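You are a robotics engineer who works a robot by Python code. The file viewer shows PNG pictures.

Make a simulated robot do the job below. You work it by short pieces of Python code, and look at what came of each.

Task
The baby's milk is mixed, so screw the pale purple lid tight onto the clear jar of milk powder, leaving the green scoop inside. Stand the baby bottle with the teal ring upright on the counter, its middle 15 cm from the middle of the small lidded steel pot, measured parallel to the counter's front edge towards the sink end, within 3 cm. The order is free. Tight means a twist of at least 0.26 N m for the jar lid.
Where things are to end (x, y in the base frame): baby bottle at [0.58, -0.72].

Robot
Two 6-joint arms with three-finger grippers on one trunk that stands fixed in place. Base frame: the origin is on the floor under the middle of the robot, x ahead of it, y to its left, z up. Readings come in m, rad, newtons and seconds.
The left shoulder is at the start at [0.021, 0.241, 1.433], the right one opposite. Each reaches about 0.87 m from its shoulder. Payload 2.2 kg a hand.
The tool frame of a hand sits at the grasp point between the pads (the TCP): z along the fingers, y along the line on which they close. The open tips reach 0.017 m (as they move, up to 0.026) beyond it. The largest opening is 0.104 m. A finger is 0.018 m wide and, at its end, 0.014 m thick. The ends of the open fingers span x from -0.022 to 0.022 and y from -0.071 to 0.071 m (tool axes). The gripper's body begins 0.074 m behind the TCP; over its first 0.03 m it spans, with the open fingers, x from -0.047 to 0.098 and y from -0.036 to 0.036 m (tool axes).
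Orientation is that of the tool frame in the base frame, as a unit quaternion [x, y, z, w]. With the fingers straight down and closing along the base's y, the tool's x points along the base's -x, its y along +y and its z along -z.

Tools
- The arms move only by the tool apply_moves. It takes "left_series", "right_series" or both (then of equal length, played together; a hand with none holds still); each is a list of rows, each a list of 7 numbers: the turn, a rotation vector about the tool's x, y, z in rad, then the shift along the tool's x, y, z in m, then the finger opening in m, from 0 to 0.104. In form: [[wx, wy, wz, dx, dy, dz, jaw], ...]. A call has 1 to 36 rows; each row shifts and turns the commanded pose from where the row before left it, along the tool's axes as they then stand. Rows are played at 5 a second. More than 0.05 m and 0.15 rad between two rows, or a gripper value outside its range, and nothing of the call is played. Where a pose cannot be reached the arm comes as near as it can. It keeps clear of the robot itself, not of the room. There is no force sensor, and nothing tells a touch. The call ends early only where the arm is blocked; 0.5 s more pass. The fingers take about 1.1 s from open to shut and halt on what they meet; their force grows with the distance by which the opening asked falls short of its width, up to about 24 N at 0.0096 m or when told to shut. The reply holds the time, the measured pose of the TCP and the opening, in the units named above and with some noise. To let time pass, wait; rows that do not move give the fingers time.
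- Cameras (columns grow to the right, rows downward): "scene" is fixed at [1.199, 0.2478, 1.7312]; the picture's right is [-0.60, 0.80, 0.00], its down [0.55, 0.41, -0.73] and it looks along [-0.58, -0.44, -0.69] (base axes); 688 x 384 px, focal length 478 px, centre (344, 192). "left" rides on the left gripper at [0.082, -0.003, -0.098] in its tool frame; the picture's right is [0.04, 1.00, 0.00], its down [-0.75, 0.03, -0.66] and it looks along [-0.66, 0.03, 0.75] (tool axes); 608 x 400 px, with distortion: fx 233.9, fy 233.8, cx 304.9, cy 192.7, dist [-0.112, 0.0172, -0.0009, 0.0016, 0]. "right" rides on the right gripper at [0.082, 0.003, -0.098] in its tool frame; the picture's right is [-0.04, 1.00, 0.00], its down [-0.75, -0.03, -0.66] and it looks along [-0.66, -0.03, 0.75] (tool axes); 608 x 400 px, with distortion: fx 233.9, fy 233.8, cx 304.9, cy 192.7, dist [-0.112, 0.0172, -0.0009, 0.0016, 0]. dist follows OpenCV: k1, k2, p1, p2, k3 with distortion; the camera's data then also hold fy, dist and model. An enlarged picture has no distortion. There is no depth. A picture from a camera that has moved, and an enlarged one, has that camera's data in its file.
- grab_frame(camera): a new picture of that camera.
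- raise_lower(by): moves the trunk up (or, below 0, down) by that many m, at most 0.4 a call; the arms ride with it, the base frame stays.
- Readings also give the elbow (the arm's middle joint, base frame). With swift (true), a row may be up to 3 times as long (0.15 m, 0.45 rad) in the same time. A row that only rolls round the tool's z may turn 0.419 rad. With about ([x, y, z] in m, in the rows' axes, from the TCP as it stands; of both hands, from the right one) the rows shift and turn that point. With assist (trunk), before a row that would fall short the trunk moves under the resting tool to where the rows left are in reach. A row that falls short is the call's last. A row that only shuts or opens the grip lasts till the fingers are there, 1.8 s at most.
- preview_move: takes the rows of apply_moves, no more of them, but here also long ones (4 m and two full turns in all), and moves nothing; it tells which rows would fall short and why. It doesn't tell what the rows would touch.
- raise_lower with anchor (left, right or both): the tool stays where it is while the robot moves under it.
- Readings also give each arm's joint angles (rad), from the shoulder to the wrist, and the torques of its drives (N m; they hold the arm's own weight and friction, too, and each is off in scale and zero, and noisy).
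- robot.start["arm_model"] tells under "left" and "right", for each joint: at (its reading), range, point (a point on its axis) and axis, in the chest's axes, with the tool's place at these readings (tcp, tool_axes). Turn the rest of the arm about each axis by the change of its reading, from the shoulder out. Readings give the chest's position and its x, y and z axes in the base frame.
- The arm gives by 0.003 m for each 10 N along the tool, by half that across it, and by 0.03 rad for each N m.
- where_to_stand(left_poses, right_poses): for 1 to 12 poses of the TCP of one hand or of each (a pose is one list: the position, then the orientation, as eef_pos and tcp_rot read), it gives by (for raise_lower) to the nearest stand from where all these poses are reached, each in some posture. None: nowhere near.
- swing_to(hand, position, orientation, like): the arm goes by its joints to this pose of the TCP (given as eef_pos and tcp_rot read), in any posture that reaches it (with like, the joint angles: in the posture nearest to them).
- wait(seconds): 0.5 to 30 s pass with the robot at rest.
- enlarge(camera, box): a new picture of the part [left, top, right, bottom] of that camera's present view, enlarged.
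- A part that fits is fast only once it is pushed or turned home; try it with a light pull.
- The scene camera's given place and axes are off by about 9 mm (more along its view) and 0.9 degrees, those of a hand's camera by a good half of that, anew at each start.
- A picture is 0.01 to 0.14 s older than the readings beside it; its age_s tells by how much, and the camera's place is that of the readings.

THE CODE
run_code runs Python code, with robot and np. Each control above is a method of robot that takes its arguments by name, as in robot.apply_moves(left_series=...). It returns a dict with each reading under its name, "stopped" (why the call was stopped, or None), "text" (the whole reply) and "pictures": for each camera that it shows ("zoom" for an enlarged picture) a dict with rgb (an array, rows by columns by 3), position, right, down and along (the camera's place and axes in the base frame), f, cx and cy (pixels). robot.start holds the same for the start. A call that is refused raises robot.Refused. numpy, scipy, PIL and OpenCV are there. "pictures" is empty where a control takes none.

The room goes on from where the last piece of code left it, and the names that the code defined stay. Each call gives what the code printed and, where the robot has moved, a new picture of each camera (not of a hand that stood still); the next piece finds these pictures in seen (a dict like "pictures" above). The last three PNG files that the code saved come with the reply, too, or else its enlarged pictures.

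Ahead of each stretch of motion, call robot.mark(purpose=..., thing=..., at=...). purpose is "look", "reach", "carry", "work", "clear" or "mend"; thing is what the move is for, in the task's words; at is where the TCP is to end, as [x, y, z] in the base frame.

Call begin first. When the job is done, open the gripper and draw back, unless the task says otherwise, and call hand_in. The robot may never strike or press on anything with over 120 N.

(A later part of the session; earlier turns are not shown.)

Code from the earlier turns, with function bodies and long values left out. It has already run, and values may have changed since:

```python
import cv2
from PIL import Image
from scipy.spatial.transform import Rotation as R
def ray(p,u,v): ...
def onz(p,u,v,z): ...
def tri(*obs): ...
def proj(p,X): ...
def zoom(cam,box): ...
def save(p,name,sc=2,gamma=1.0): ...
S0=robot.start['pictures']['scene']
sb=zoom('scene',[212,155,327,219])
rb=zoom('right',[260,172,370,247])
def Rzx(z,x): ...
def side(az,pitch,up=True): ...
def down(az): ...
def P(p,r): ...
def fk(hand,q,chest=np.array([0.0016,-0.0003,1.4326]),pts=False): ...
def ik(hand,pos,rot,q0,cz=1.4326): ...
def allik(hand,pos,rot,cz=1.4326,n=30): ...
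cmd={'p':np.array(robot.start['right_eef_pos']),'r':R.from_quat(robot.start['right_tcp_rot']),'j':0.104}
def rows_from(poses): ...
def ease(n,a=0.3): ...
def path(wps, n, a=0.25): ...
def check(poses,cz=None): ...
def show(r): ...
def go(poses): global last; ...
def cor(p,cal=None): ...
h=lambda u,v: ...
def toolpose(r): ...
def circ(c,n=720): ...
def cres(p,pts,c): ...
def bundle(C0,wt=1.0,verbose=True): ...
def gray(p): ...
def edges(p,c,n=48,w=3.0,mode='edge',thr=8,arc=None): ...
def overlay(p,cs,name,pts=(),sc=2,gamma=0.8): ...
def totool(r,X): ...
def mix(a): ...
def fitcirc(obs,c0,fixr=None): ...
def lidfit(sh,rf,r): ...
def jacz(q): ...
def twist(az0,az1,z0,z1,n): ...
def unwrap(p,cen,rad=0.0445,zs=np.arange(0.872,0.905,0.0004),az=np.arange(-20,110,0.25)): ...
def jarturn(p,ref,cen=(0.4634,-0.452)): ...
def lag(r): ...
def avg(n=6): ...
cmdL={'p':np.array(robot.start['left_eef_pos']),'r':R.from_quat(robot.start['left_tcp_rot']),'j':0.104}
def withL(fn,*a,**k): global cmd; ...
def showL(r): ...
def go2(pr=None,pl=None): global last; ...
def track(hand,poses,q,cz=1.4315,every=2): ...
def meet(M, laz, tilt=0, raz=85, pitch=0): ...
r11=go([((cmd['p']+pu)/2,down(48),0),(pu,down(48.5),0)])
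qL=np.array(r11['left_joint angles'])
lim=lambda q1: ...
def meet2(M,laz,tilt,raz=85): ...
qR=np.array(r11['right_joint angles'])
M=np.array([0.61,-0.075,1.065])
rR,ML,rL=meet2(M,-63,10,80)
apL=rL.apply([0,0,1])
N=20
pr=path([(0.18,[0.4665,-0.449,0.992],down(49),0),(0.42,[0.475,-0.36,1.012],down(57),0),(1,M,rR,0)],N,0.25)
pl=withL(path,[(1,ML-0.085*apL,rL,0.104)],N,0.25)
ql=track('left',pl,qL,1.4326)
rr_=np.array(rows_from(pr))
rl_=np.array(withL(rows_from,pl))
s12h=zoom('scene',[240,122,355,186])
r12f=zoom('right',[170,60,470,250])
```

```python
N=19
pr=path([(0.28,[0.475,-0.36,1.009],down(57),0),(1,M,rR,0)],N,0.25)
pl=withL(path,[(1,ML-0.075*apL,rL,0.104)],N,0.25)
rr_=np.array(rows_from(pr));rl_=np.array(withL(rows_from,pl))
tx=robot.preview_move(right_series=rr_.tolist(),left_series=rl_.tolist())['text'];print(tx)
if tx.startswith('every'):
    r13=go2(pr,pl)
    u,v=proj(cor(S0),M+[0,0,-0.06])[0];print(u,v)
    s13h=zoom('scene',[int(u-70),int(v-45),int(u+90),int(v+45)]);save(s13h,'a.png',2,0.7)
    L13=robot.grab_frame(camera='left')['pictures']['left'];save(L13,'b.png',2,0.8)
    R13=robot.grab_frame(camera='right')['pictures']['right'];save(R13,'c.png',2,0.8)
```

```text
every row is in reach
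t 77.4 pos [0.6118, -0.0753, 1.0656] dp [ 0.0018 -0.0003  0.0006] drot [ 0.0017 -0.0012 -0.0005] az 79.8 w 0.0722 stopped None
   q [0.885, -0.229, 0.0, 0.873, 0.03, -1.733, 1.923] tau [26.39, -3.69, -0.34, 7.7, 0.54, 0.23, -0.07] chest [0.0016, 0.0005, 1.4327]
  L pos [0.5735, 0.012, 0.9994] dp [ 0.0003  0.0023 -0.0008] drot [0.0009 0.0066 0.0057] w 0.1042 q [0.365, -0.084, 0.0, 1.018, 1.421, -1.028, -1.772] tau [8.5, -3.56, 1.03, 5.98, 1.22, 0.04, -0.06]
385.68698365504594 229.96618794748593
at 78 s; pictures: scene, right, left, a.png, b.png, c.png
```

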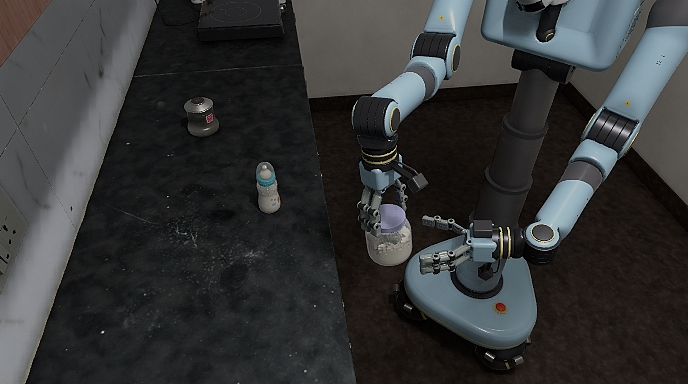

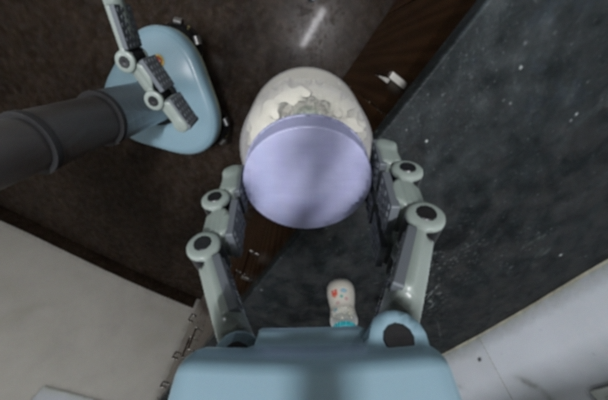

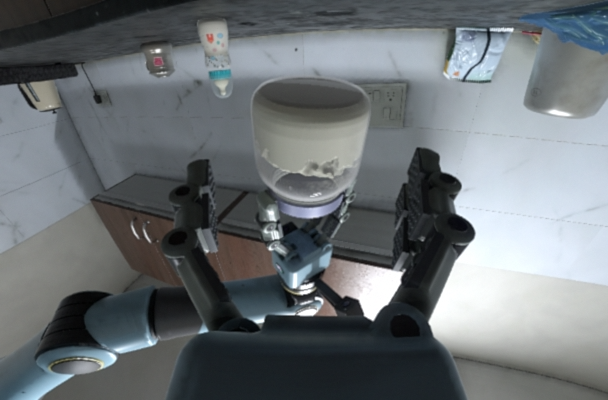

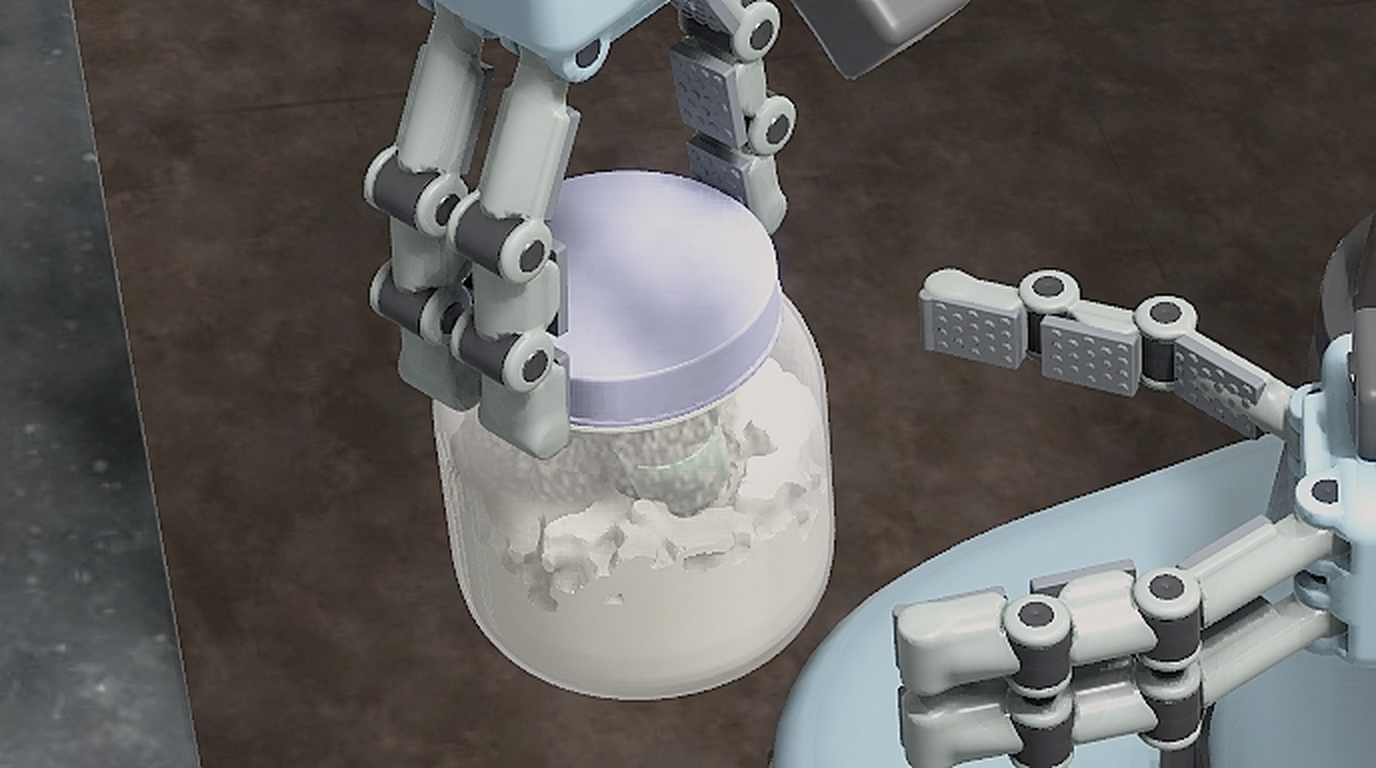

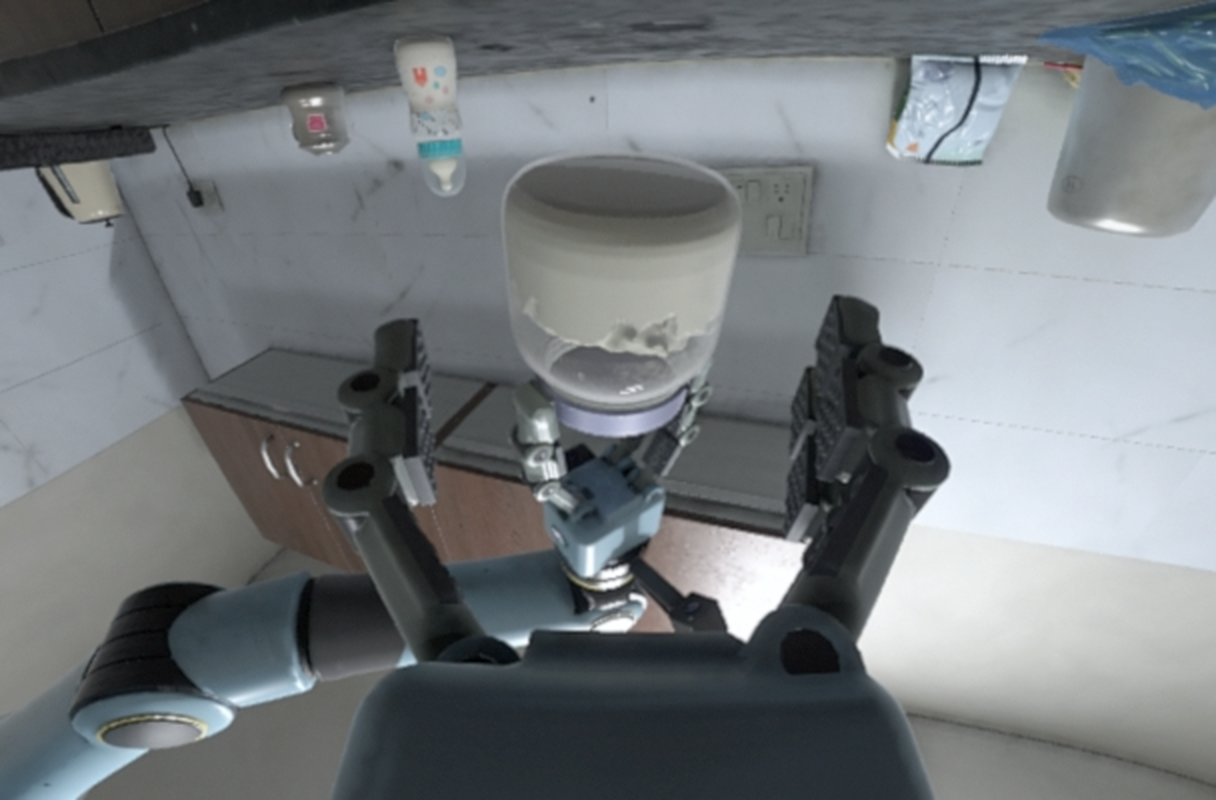

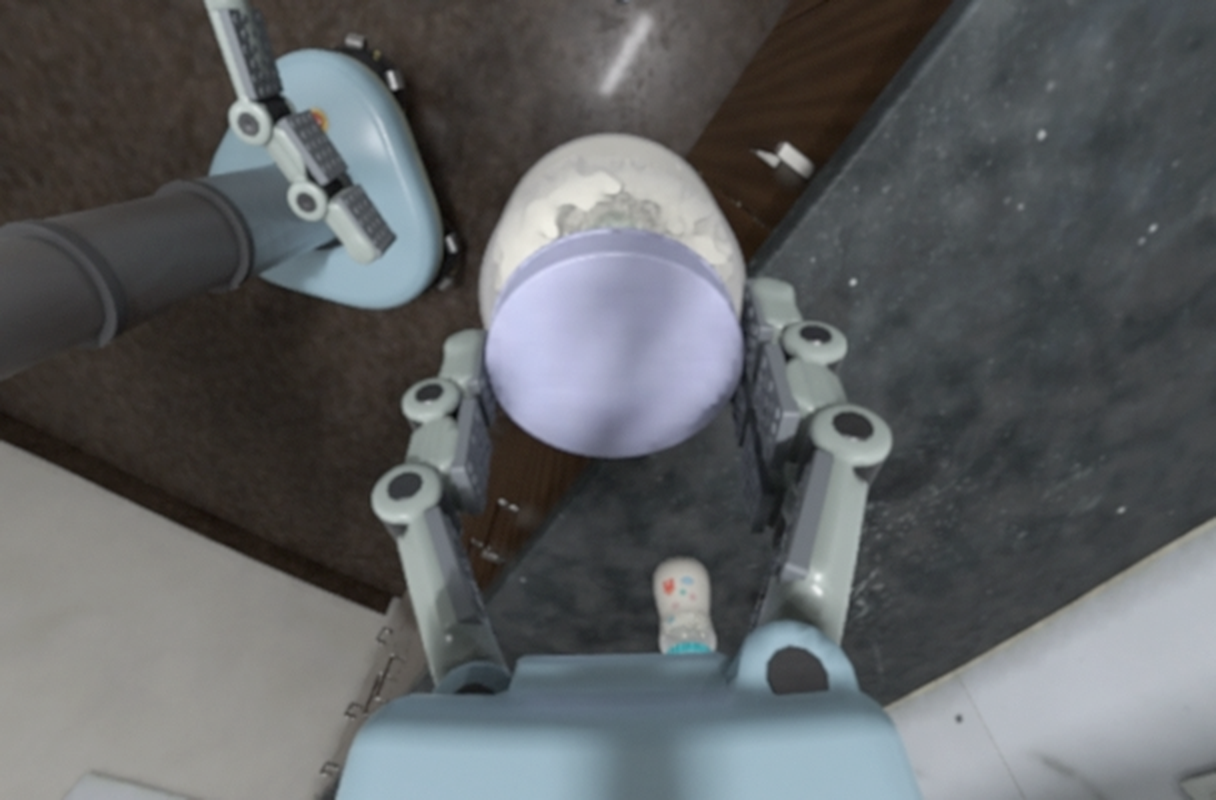

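```python
pR_,rR_=toolpose(r13);pL_=np.array(r13['left_eef_pos']);rL_=R.from_quat(r13['left_tcp_rot'])
jc=pR_+rR_.apply([0.0006,0,0.0785]);print('jar centre in left tool',rL_.inv().apply(jc-pL_))
def ring3(z,r): 
    a=np.linspace(0,2*np.pi,60);return pR_+rR_.apply(np.stack([0.0006+r*np.cos(a),r*np.sin(a),np.full(60,z)],1))
def ov(p,X,name,sc=2,gamma=0.7):
    a=(255*(np.asarray(p['rgb'])/255.)**gamma).astype(np.uint8);a=cv2.resize(a,None,fx=sc,fy=sc,interpolation=cv2.INTER_CUBIC)
    for u,v in proj(p,X): cv2.circle(a,(int(u*sc),int(v*sc)),2,(255,0,0),-1)
    Image.fromarray(a).save(name)
tips=pL_+rL_.apply([[0.022,0.058,0.018],[0.004,0.058,0.018],[-0.004,0.058,0.018],[-0.022,0.058,0.018],[0.009,-0.058,0.018],[-0.009,-0.058,0.018]])
X=np.vstack([ring3(0.056,0.047),ring3(0.10,0.047),tips])
ov(cor(s13h),X,'a.png');lz=zoom('left',[160,60,470,260]);ov(lz,X,'b.png')
lb=zoom('left',[160,10,280,105]);save(lb,'c.png',2,0.8)
```

```text
jar centre in left tool [-0.0022  0.0004  0.0832]
at 78 s; pictures: a.png, b.png, c.png
```

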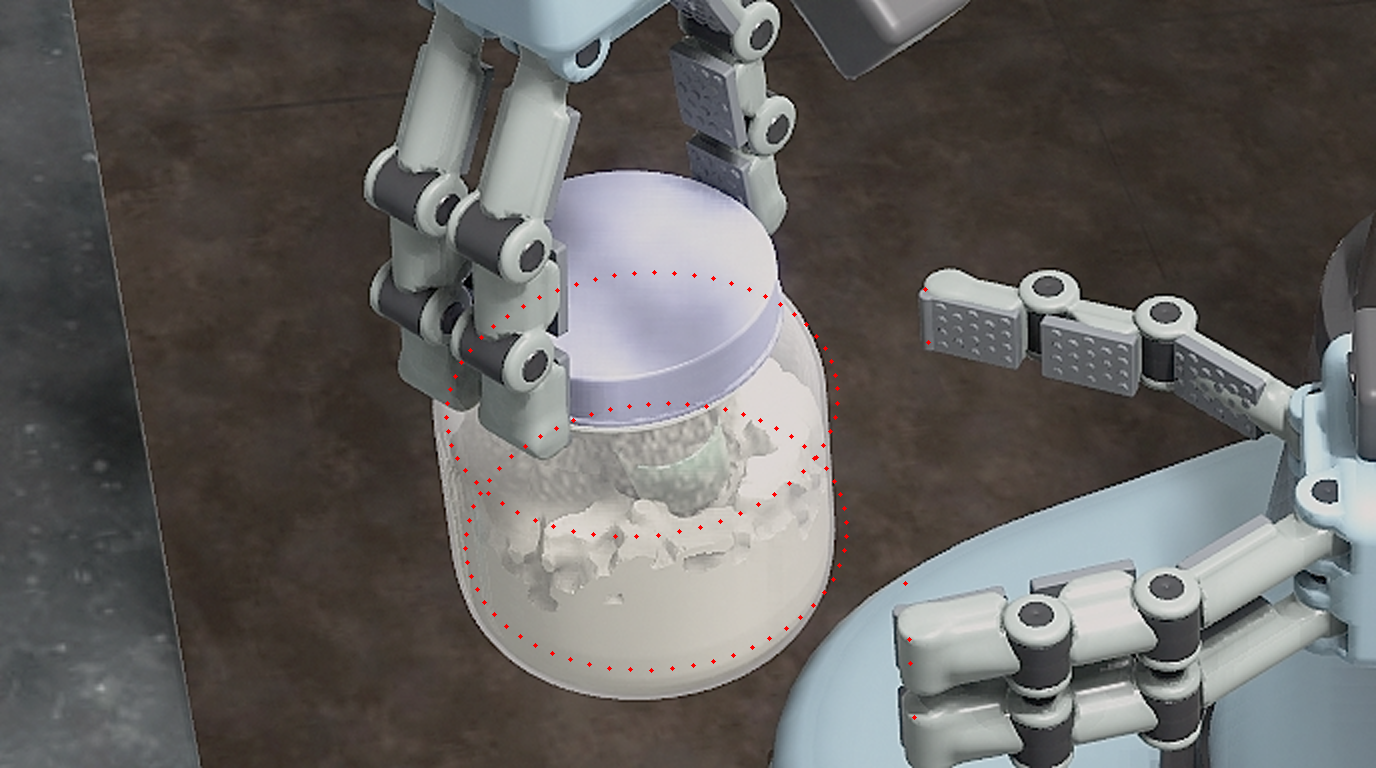

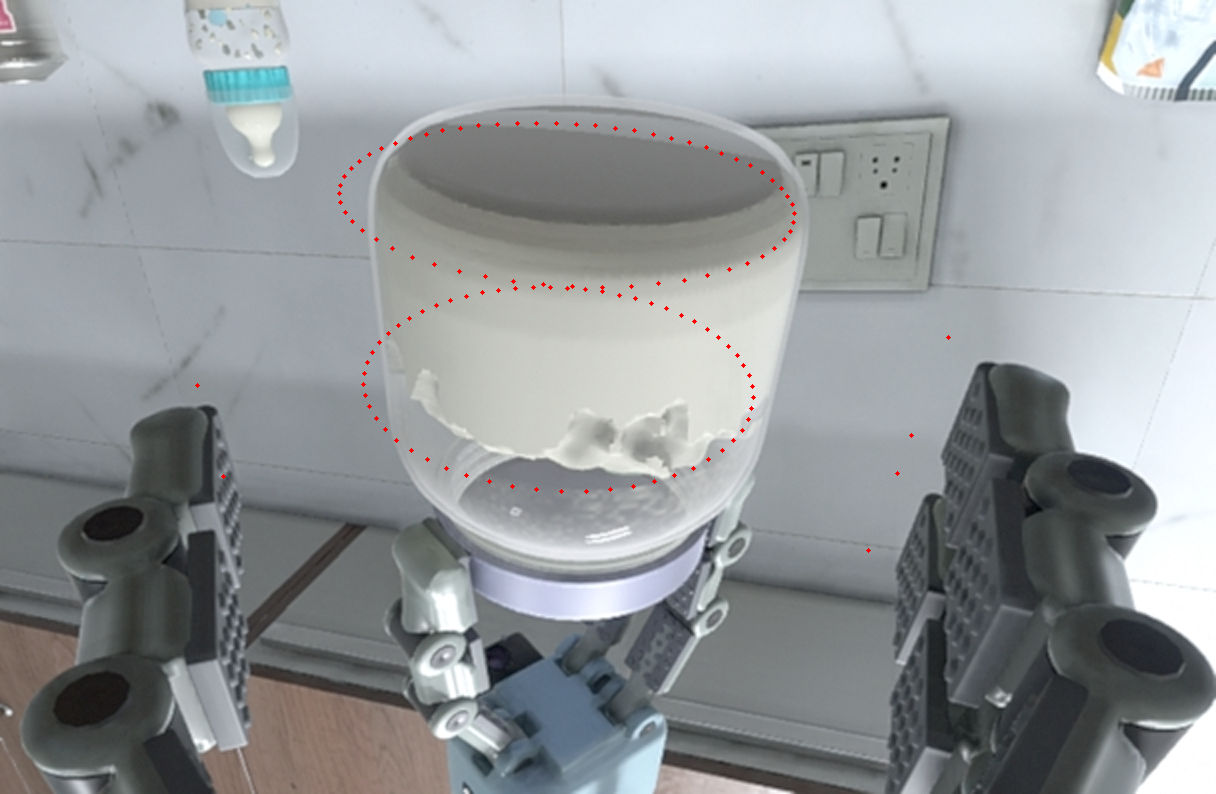

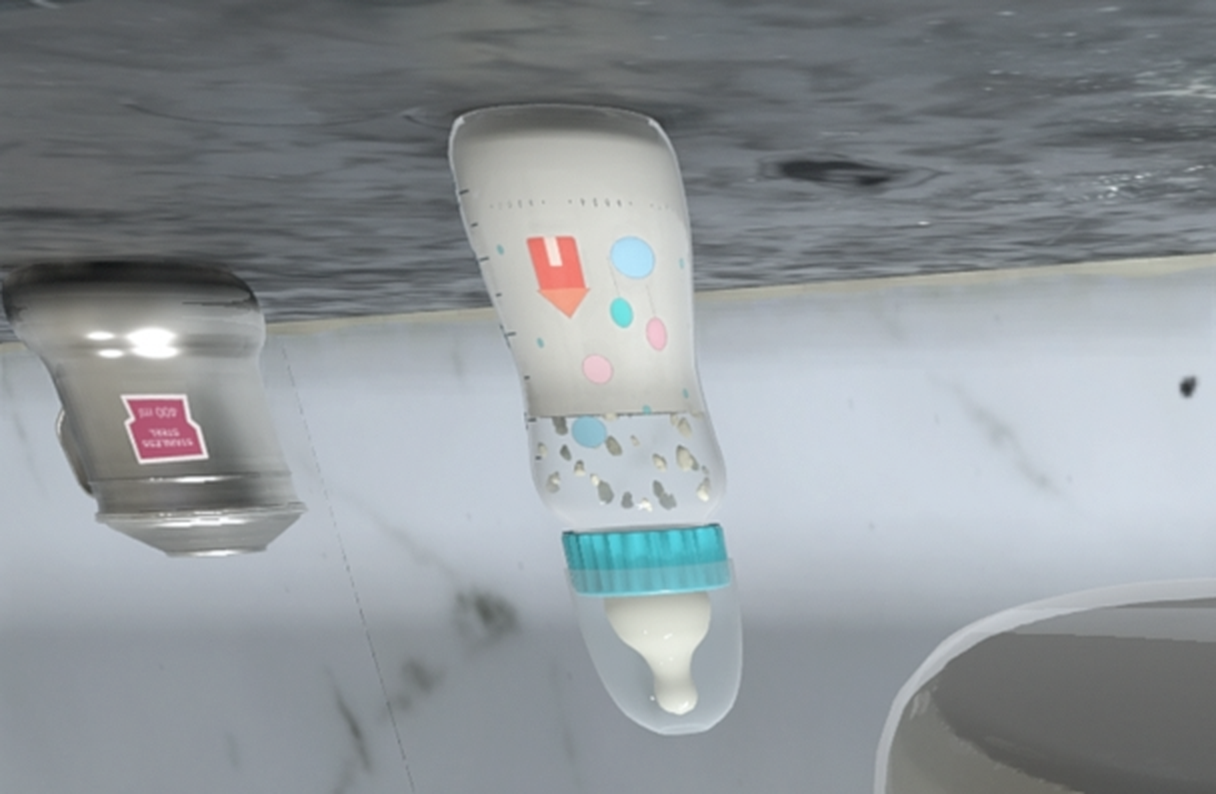

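```python
tgt=jc-0.005*apL
robot.mark(purpose='reach',thing='clear jar of milk powder',at=tgt.tolist())
r14=go2(None,withL(path,[(1,tgt,rL,0.104)],6,0.4))
pR_,rR_=toolpose(r14);pL_=np.array(r14['left_eef_pos']);rL_=R.from_quat(r14['left_tcp_rot'])
off=rL_.inv().apply(pR_+rR_.apply([0.0006,0,0.0785])-pL_);print('jar in left tool',off)
if not r14['stopped'] and abs(off[1])<0.003:
    pc=cmdL['p']+rL.apply([0,off[1],0])
    r15=go2(None,[(pc,rL,0.098),(pc,rL,0.0)])
s15h=zoom('scene',[315,185,475,275]);save(s15h,'a.png',2,0.7)
r15f=zoom('right',[170,60,470,250]); save(r15f,'b.png',2,1.1)
l15=zoom('left',[160,60,470,260]);save(l15,'c.png',2,0.7)
```

```text
t 79.7 pos [0.6118, -0.0753, 1.0655] dp [ 0.0018 -0.0003  0.0005] drot [ 0.0017 -0.0012 -0.0005] az 79.8 w 0.0722 stopped None
   q [0.883, -0.229, 0.0, 0.873, 0.03, -1.733, 1.923] tau [26.56, -3.48, -0.17, 7.41, 0.55, 0.21, -0.16] chest [0.0017, 0.0005, 1.4327]
  L pos [0.6088, -0.0545, 0.99] dp [-0.0009  0.0021  0.0008] drot [-0.0019 -0.003   0.0017] w 0.1042 q [0.588, -0.178, 0.0, 0.595, 1.506, -0.923, -2.012] tau [9.91, -7.09, 0.57, 5.83, 1.12, -0.35, -0.02]
jar in left tool [ 0.0006 -0.0002  0.0074]
t 81.5 pos [0.613, -0.0753, 1.0655] dp [ 0.003  -0.0003  0.0005] drot [ 0.0012 -0.007   0.0019] az 80.0 w 0.0722 stopped None
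   q [0.883, -0.229, 0.0, 0.876, 0.028, -1.731, 1.923] tau [24.65, -4.17, 0.21, 6.56, 0.71, -0.34, -0.06] chest [0.0016, 0.0005, 1.4327]
  L pos [0.6084, -0.0545, 0.9902] dp [-0.0012  0.0022  0.001 ] drot [ 0.0001 -0.0023 -0.0002] w 0.0908 q [0.588, -0.178, 0.0, 0.599, 1.503, -0.925, -2.007] tau [10.8, -6.13, 0.12, 6.03, 1.4, 0.05, -0.01]
at 85 s; pictures: scene, left, a.png, b.png, c.png
```

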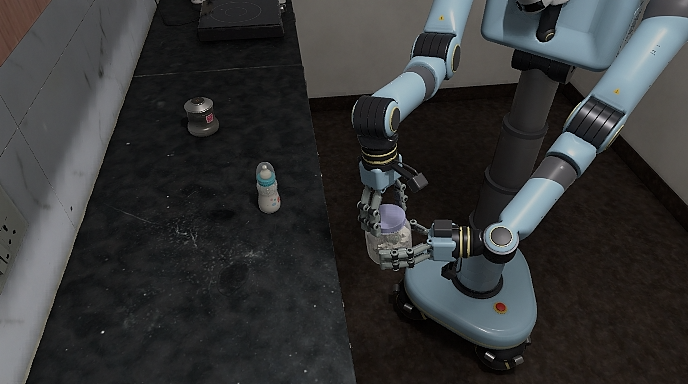

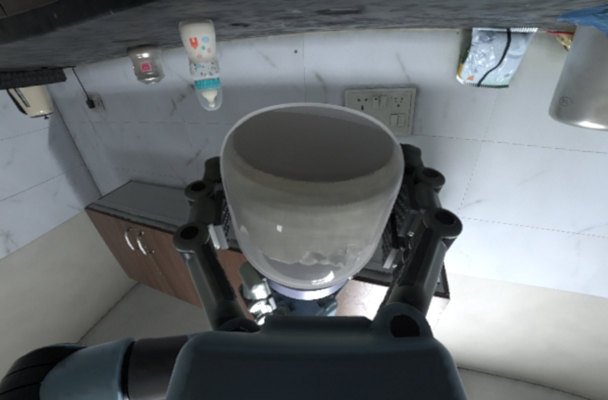

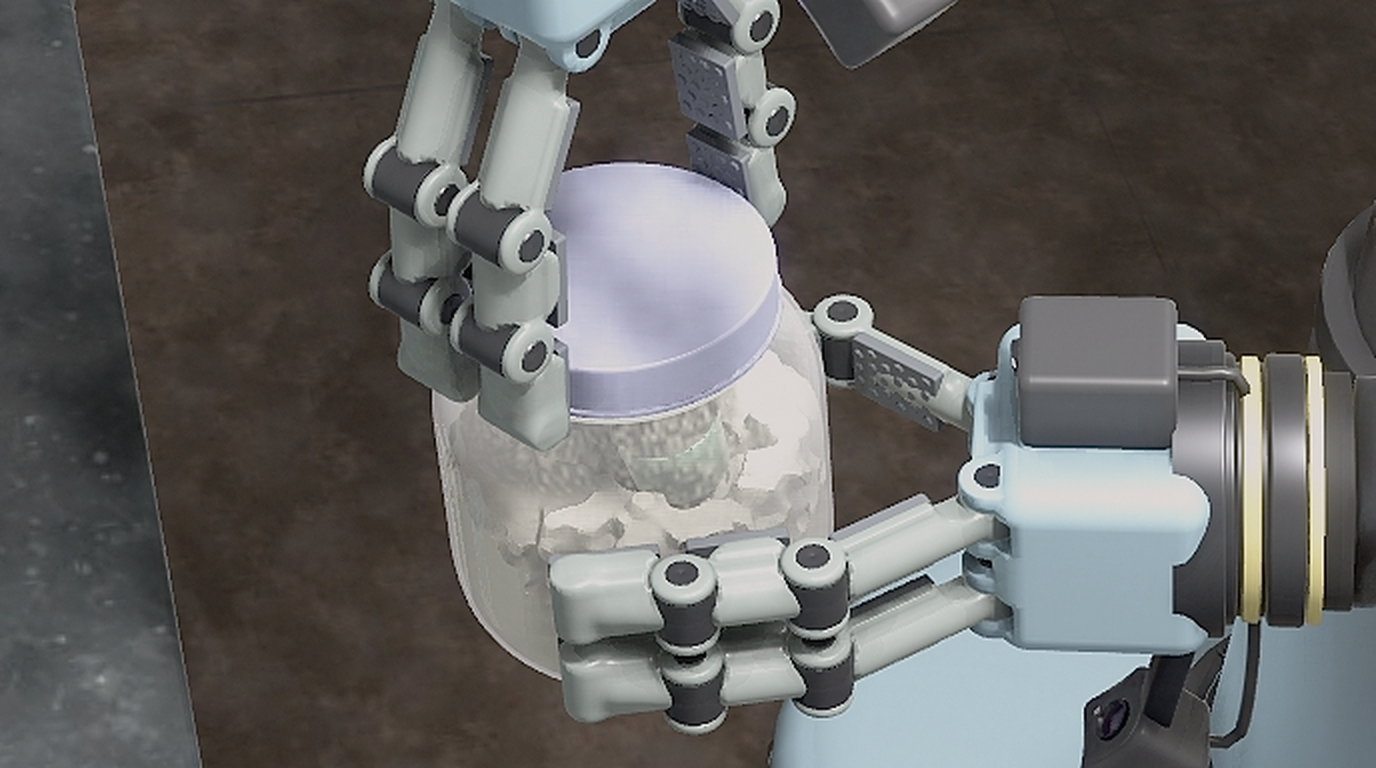

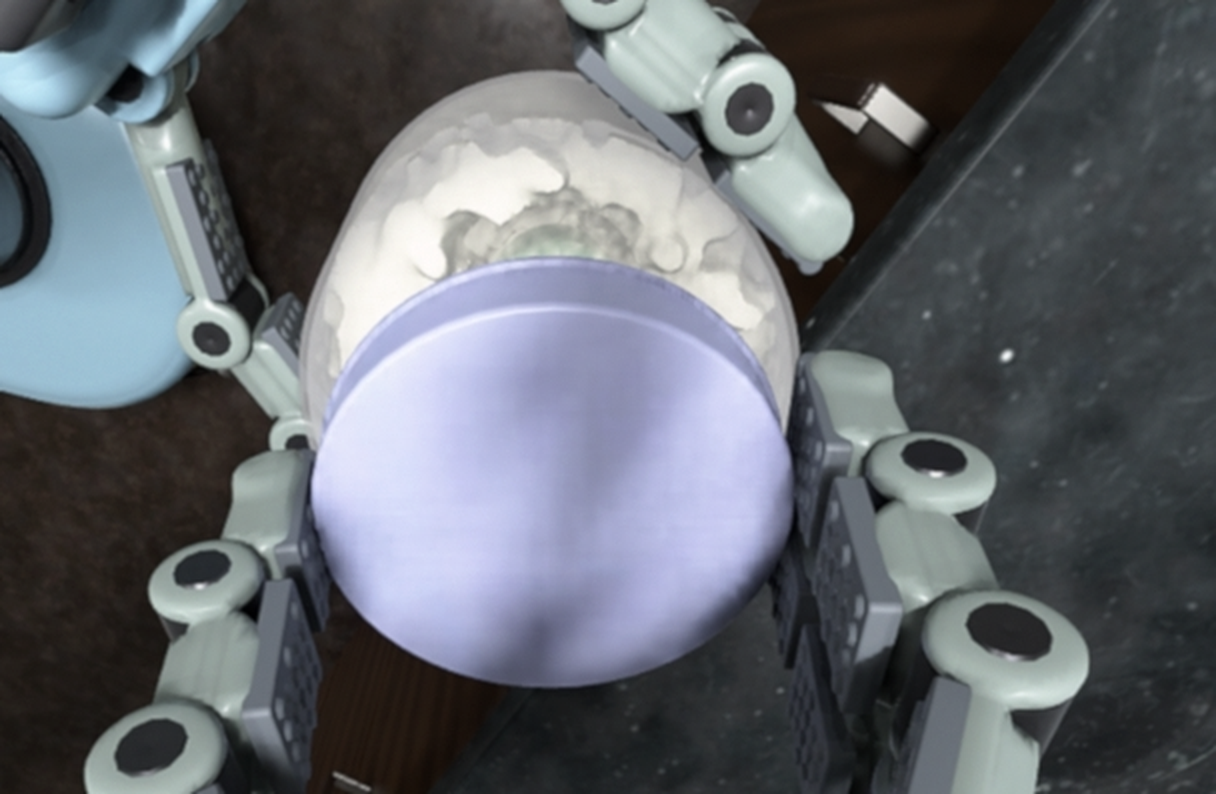

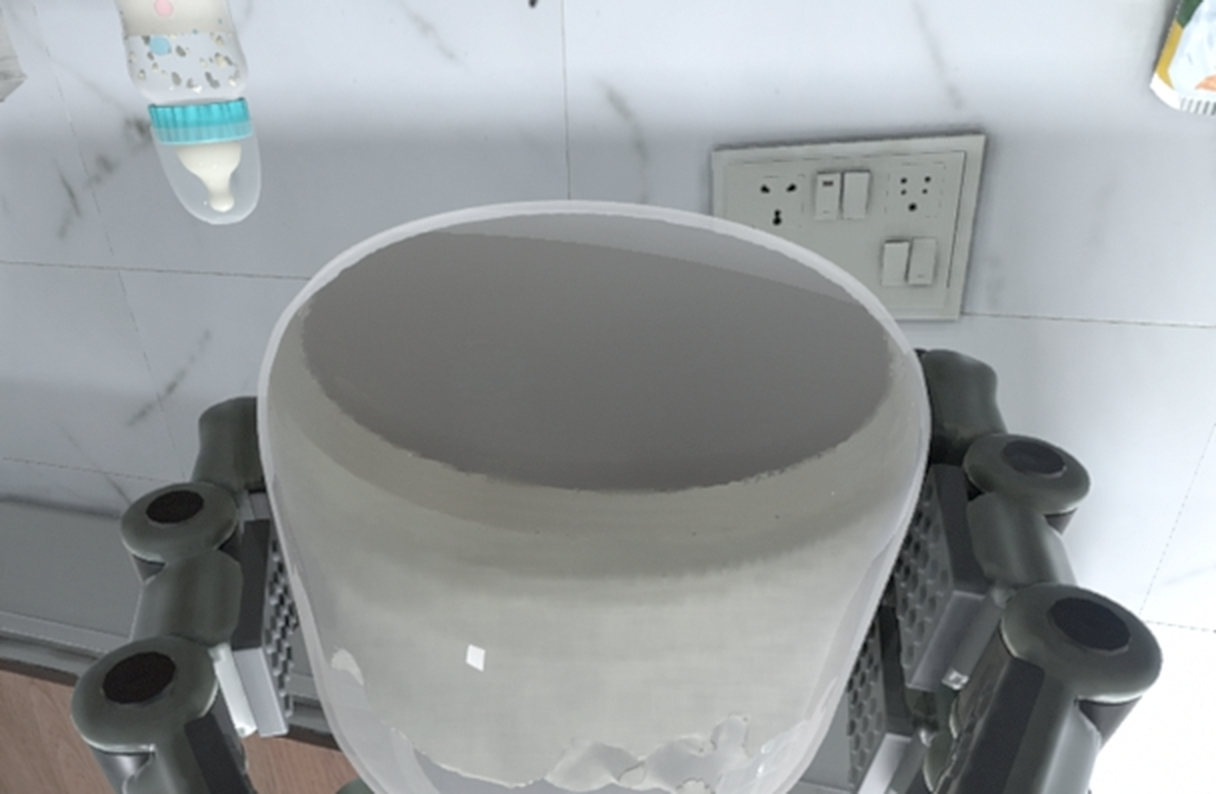

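```python
robot.mark(purpose='work',thing='pale purple lid',at=M.tolist())
def rollR(a,n):
    return [(cmd['p'].copy(),cmd['r']*R.from_rotvec([0,0,a*(i+1)/n]),0) for i in range(n)]
r16=go2(rollR(0.11,2),None)
r16f=zoom('right',[170,60,470,250]); save(r16f,'b.png',2,1.3)
s16h=zoom('scene',[315,185,475,275]);save(s16h,'a.png',2,0.7)
```

```text
t 86.7 pos [0.612, -0.0753, 1.0657] dp [ 0.002  -0.0003  0.0007] drot [-0.0023 -0.0073  0.0134] az 74.3 w 0.0722 stopped None
   q [0.885, -0.229, 0.0, 0.873, 0.026, -1.735, 2.021] tau [24.33, -4.6, -0.33, 6.56, 0.62, -0.06, 0.38] chest [0.0014, 0.0004, 1.4327]
  L pos [0.6082, -0.0548, 0.9901] dp [-0.0014  0.0019  0.0009] drot [-0.0012  0.0045 -0.0118] w 0.0908 q [0.599, -0.175, 0.0, 0.585, 1.501, -0.939, -2.004] tau [11.05, -6.72, 0.4, 6.43, 1.44, 0.18, -0.06]
at 89 s; pictures: scene, right, b.png, a.png
```

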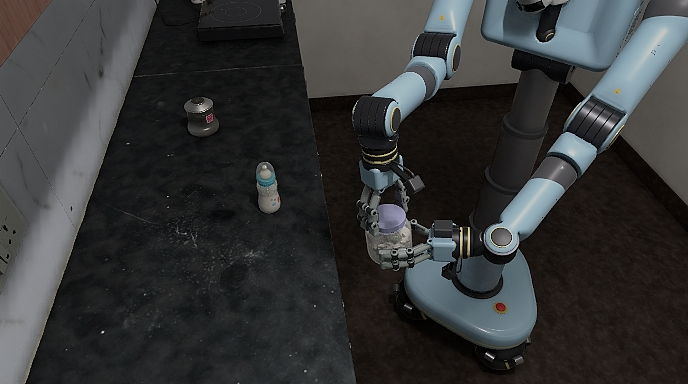

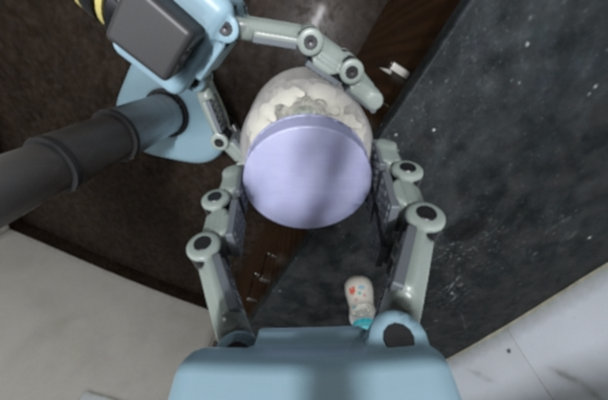

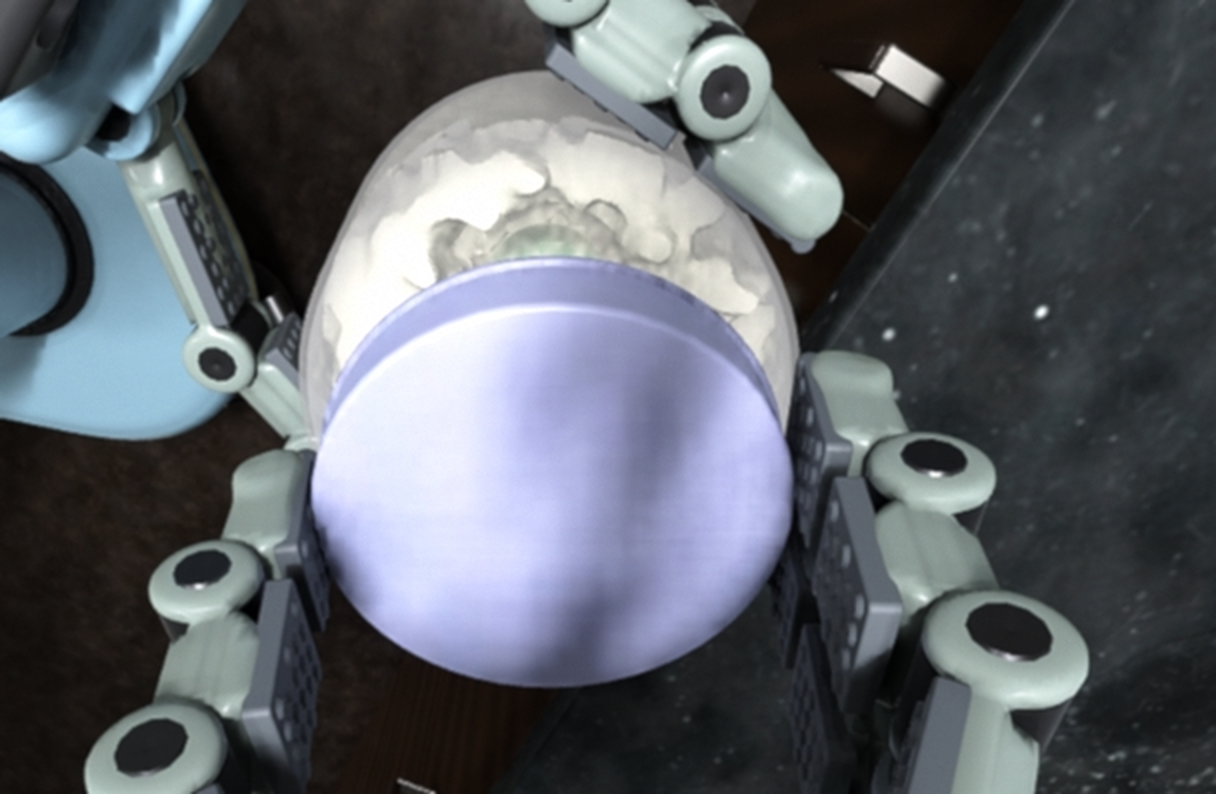

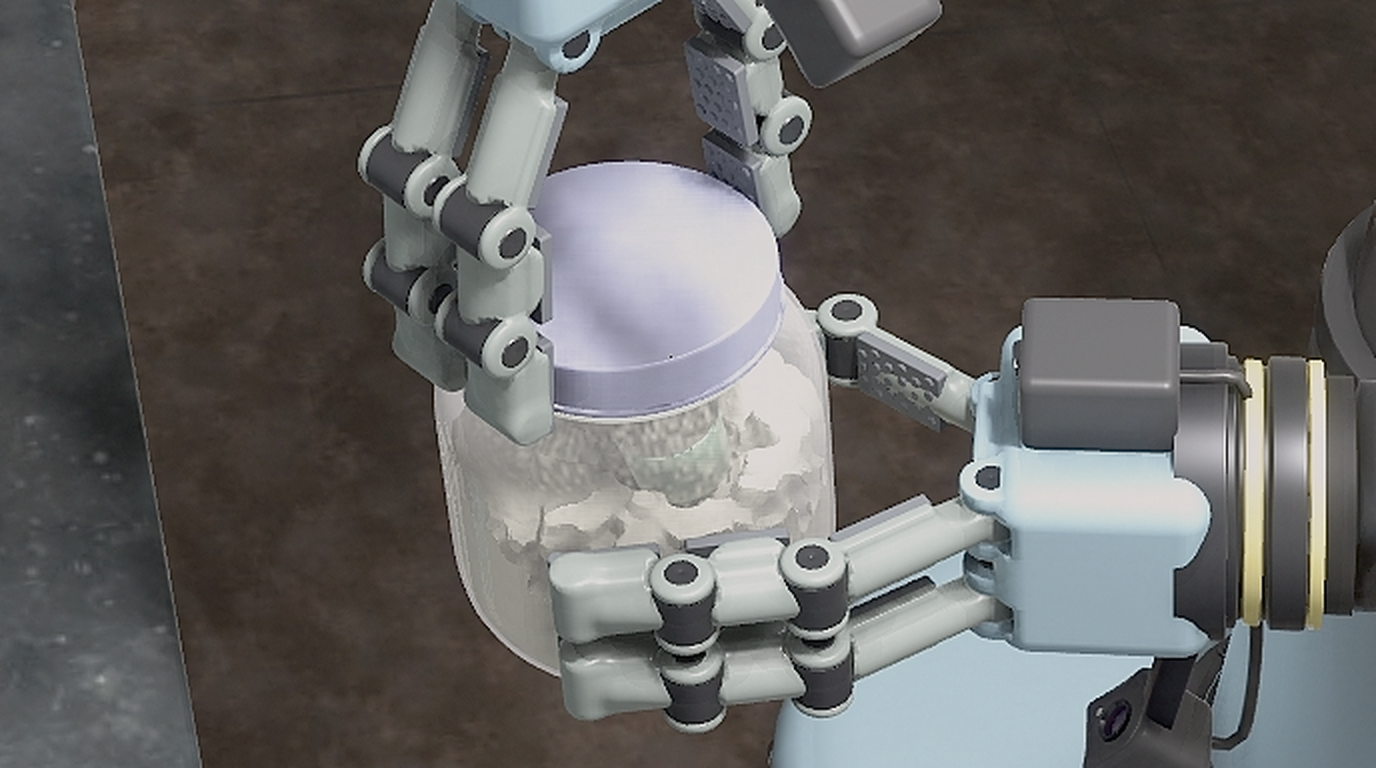

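```python
robot.mark(purpose='clear',thing='clear jar of milk powder',at=(cmdL['p']-0.10*apL).tolist())
r17=go2(None,[(cmdL['p'].copy(),rL,0.104)]+[(p,r,0.104) for p,r,j in withL(path,[(1,cmdL['p']-0.10*apL,rL,0.104)],6,0.4)])
home=np.array([0.4628,-0.4525])
pr=path([(0.62,[0.472,-0.37,1.006],down(71),0),(0.86,[0.4632,-0.449,0.992],down(70),0),(1,[*home,0.9715],down(70),0)],22,0.25)
tx=robot.preview_move(right_series=rows_from(pr))['text'];print(tx)
print(np.array([p[0] for p in pr])[-9:])
if tx.startswith('every') and r17['left_gripper_width']>0.1 and not r17['stopped']:
    robot.mark(purpose='carry',thing='clear jar of milk powder',at=[*home.tolist(),0.9715])
    r18=go2(pr,None)
s18h=zoom('scene',[236,125,351,189]);save(s18h,'a.png',2,0.8)
r18f=zoom('right',[170,60,470,250]); save(r18f,'b.png',2,1.3)
```

```text
t 91.8 pos [0.6118, -0.0751, 1.0653] dp [ 0.0018 -0.0001  0.0003] drot [-0.0016 -0.0003 -0.0017] az 73.4 w 0.0722 stopped None
   q [0.888, -0.229, 0.0, 0.866, 0.026, -1.735, 2.035] tau [25.81, -4.67, -0.54, 7.13, 0.44, 0.25, -0.09] chest [0.0015, 0.0005, 1.4327]
  L pos [0.5632, 0.0321, 1.0056] dp [-0.001   0.001   0.0009] drot [-0.0021  0.0024 -0.001 ] w 0.1039 q [0.325, -0.045, 0.0, 1.1, 1.433, -1.058, -1.733] tau [7.99, -2.76, 0.8, 5.71, 1.29, -0.02, -0.09]
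every row is in reach
[[ 0.4687 -0.3952  1.0024]
 [ 0.466  -0.4203  0.9994]
 [ 0.464  -0.44    0.9962]
 [ 0.4632 -0.4491  0.9918]
 [ 0.463  -0.451   0.986 ]
 [ 0.4629 -0.452   0.9801]
 [ 0.4628 -0.4524  0.9754]
 [ 0.4628 -0.4525  0.9725]
 [ 0.4628 -0.4525  0.9715]]
t 97.0 pos [0.4637, -0.4523, 0.9708] dp [ 0.0009  0.0002 -0.0007] drot [-0.0007  0.0044  0.0009] az 70.0 w 0.0722 stopped None
   q [0.342, 0.506, 0.0, 1.372, 0.48, -1.738, 1.822] tau [16.58, 10.34, -0.13, 5.76, 0.21, 0.39, -0.08] chest [0.0009, 0.0004, 1.4328]
  L pos [0.5632, 0.0308, 1.0056] dp [-0.001  -0.0003  0.0009] drot [-0.0052  0.0024  0.0021] w 0.1034 q [0.326, -0.044, 0.0, 1.093, 1.44, -1.059, -1.74] tau [7.96, -2.4, 0.64, 6.09, 1.31, 0.12, -0.03]
at 98 s; pictures: scene, right, left, a.png, b.png
```

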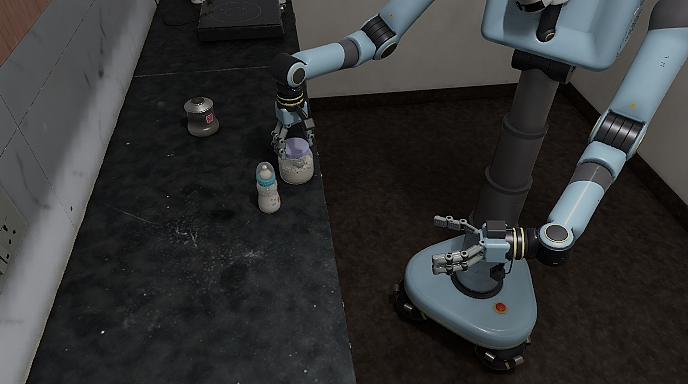

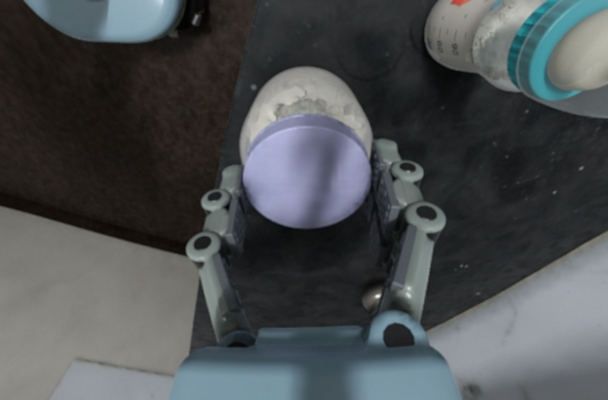

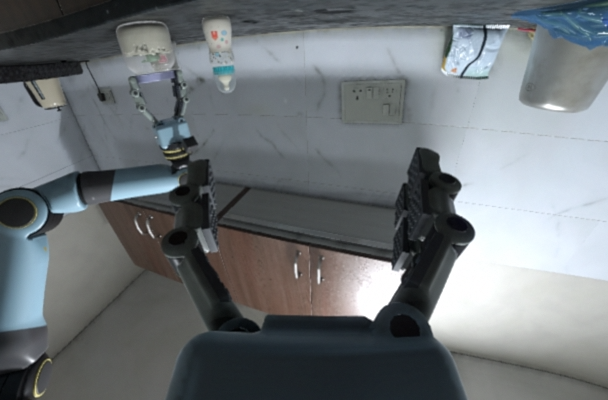

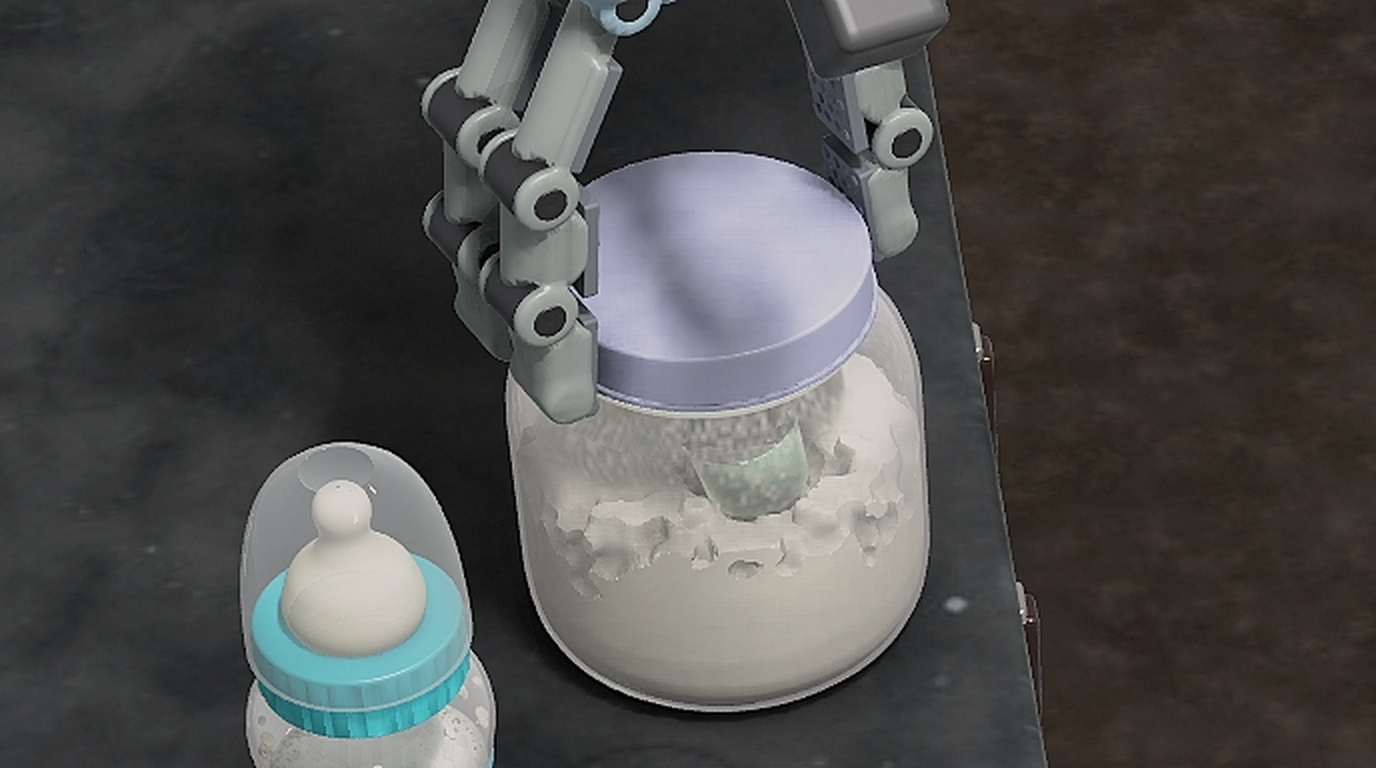

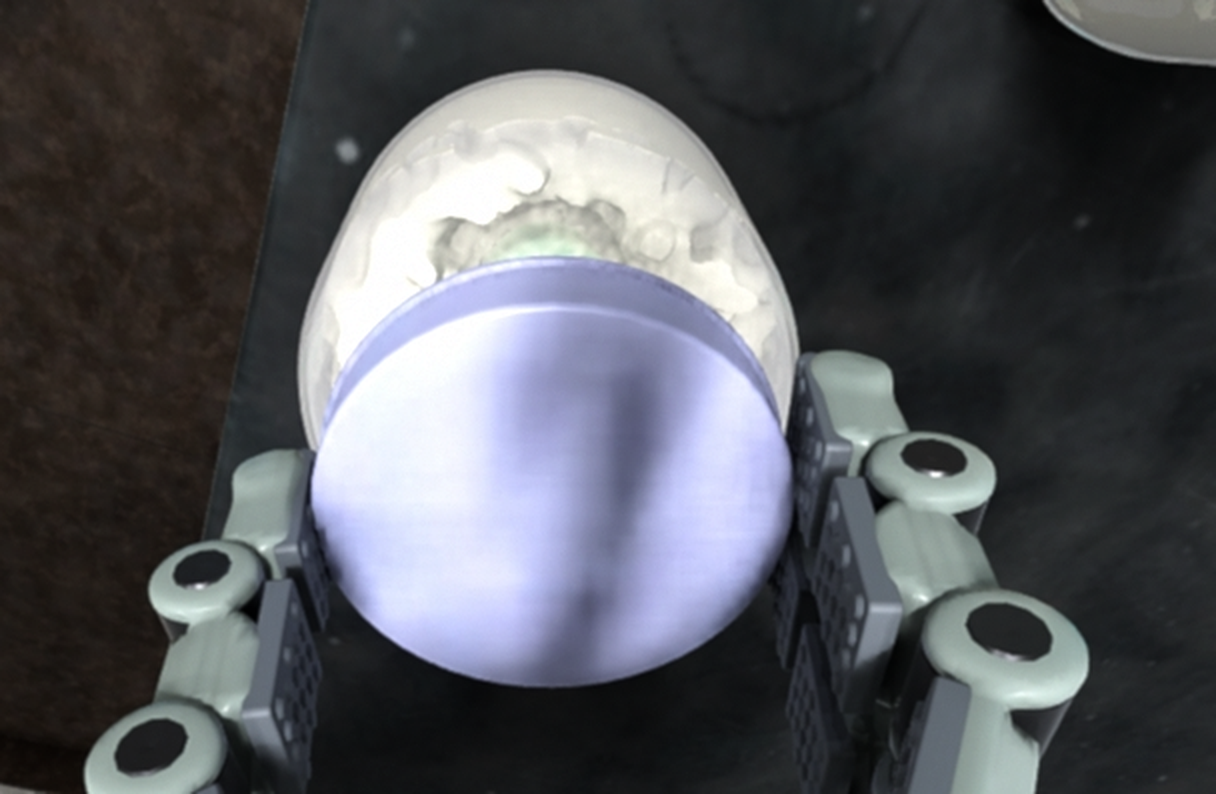

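```python
B=np.array([0.6008,-0.4272])
def prof(p,pts):
    q=cor(p)
    for u,v in pts:
        o,d=ray(q,u/2,v/2);t=((B-o[:2])@d[:2])/(d[:2]@d[:2]);X=o+t*d;print('  z %.3f r %.4f'%(X[2],np.linalg.norm(X[:2]-B)),end=';')
    print()
prof(sb,[(555,560),(820,590),(558,440),(782,420),(533,360),(781,345),(528,230),(758,260)])
prof(rb,[(450,200),(715,195),(470,310),(706,290),(460,400),(725,395)])
rB=side(-43,45,False);apB=rB.apply([0,0,1])
gp=np.r_[B,0.927]-0.004*apB
TG=np.array([0.579,-0.7205]);tp=np.r_[TG,0.927]-0.004*apB
pre=gp-0.095*apB
qR=np.array(r18['right_joint angles'])
j0=cmd['j'];cmd['j']=0.094
pa=path([(0.25,[0.465,-0.451,1.012],down(70),0.094),(1,pre+[0,0,0.09],rB,0.09)],18,0.25)
cmd['j']=j0
q=track('right',pa,qR,1.4326)
track('right',[(pre,rB,0),(gp,rB,0),(gp+[0,0,0.11],rB,0),(tp+[0,0,0.09],rB,0),(tp,rB,0),(tp-0.1*apB,rB,0)],q,1.3426,1)
check(pa)
for pp,rr,j in pa[::2]: print((pp+rr.apply([0.09,0,-0.09])).round(3),(pp+rr.apply([0,0.06,0.022])).round(3),(pp+rr.apply([0,-0.06,0.022])).round(3))
```

```text
z 0.882 r 0.0283;  z 0.862 r 0.0269;  z 0.916 r 0.0236;  z 0.913 r 0.0233;  z 0.939 r 0.0260;  z 0.934 r 0.0251;  z 0.974 r 0.0228;  z 0.958 r 0.0225;
  z 0.874 r 0.0295;  z 0.876 r 0.0270;  z 0.908 r 0.0251;  z 0.905 r 0.0230;  z 0.934 r 0.0270;  z 0.936 r 0.0245;
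right 0 [ 0.463 -0.452  0.973] [ 0.34  0.51  0.    1.38  0.48 -1.74  1.82] 0.0000
right 2 [ 0.463 -0.452  0.985] [ 0.34  0.52  0.    1.4   0.5  -1.76  1.84] 0.0000
right 4 [ 0.464 -0.451  1.006] [ 0.35  0.53  0.    1.45  0.51 -1.82  1.85] 0.0000
right 6 [ 0.468 -0.449  1.025] [ 0.35  0.5   0.    1.54  0.39 -1.86  1.72] 0.0000
right 8 [ 0.478 -0.44   1.043] [ 0.33  0.43  0.    1.65  0.18 -1.86  1.49] 0.0000
right 10 [ 0.493 -0.427  1.059] [ 0.32  0.34  0.    1.72 -0.03 -1.8   1.24] 0.0000
right 12 [ 0.514 -0.41   1.073] [ 0.31  0.24  0.    1.77 -0.22 -1.69  0.99] 0.0000
right 14 [ 0.536 -0.391  1.083] [ 0.29  0.16  0.    1.78 -0.34 -1.55  0.78] 0.0000
right 16 [ 0.548 -0.381  1.087] [ 0.29  0.12  0.    1.78 -0.39 -1.47  0.68] 0.0000
right 17 [ 0.55  -0.379  1.087] [ 0.28  0.12  0.    1.78 -0.4  -1.46  0.67] 0.0000
right 0 [ 0.55  -0.379  0.997] [ 0.28  0.12  0.    1.78 -0.4  -1.46  0.67] 0.0000
right 1 [ 0.599 -0.425  0.93 ] [ 0.38  0.19  0.    1.41 -0.34 -1.19  0.76] 0.0000
right 2 [ 0.599 -0.425  1.04 ] [ 0.47  0.23  0.    1.62 -0.28 -1.48  0.65] 0.0000
right 3 [ 0.577 -0.719  1.02 ] [ 0.57  0.77  0.    1.    0.32 -0.97  0.44] 0.0000
right 4 [ 0.577 -0.719  0.93 ] [ 0.61  0.67  0.    0.72  0.26 -0.71  0.4 ] 0.0000
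right 5 [ 0.525 -0.67   1.001] [ 0.24  0.86  0.    1.38  0.35 -1.06  0.71] 0.0000
rows 18 max turn 0.136 shift 0.017
every row is in reach
[ 0.494 -0.368  1.063] [ 0.519 -0.473  0.951] [ 0.406 -0.432  0.951]
[ 0.494 -0.368  1.075] [ 0.519 -0.473  0.963] [ 0.407 -0.432  0.963]
[ 0.495 -0.367  1.096] [ 0.521 -0.472  0.984] [ 0.408 -0.431  0.984]
[ 0.483 -0.351  1.106] [ 0.528 -0.463  1.006] [ 0.41  -0.439  1.   ]
[ 0.467 -0.331  1.107] [ 0.54  -0.444  1.028] [ 0.421 -0.448  1.015]
[ 0.456 -0.314  1.104] [ 0.556 -0.419  1.046] [ 0.441 -0.451  1.032]
[ 0.451 -0.302  1.099] [ 0.574 -0.39   1.06 ] [ 0.469 -0.448  1.049]
[ 0.453 -0.295  1.092] [ 0.591 -0.362  1.068] [ 0.5   -0.441  1.064]
[ 0.456 -0.293  1.088] [ 0.601 -0.348  1.071] [ 0.518 -0.435  1.071]
at 98 s; pictures: scene
```

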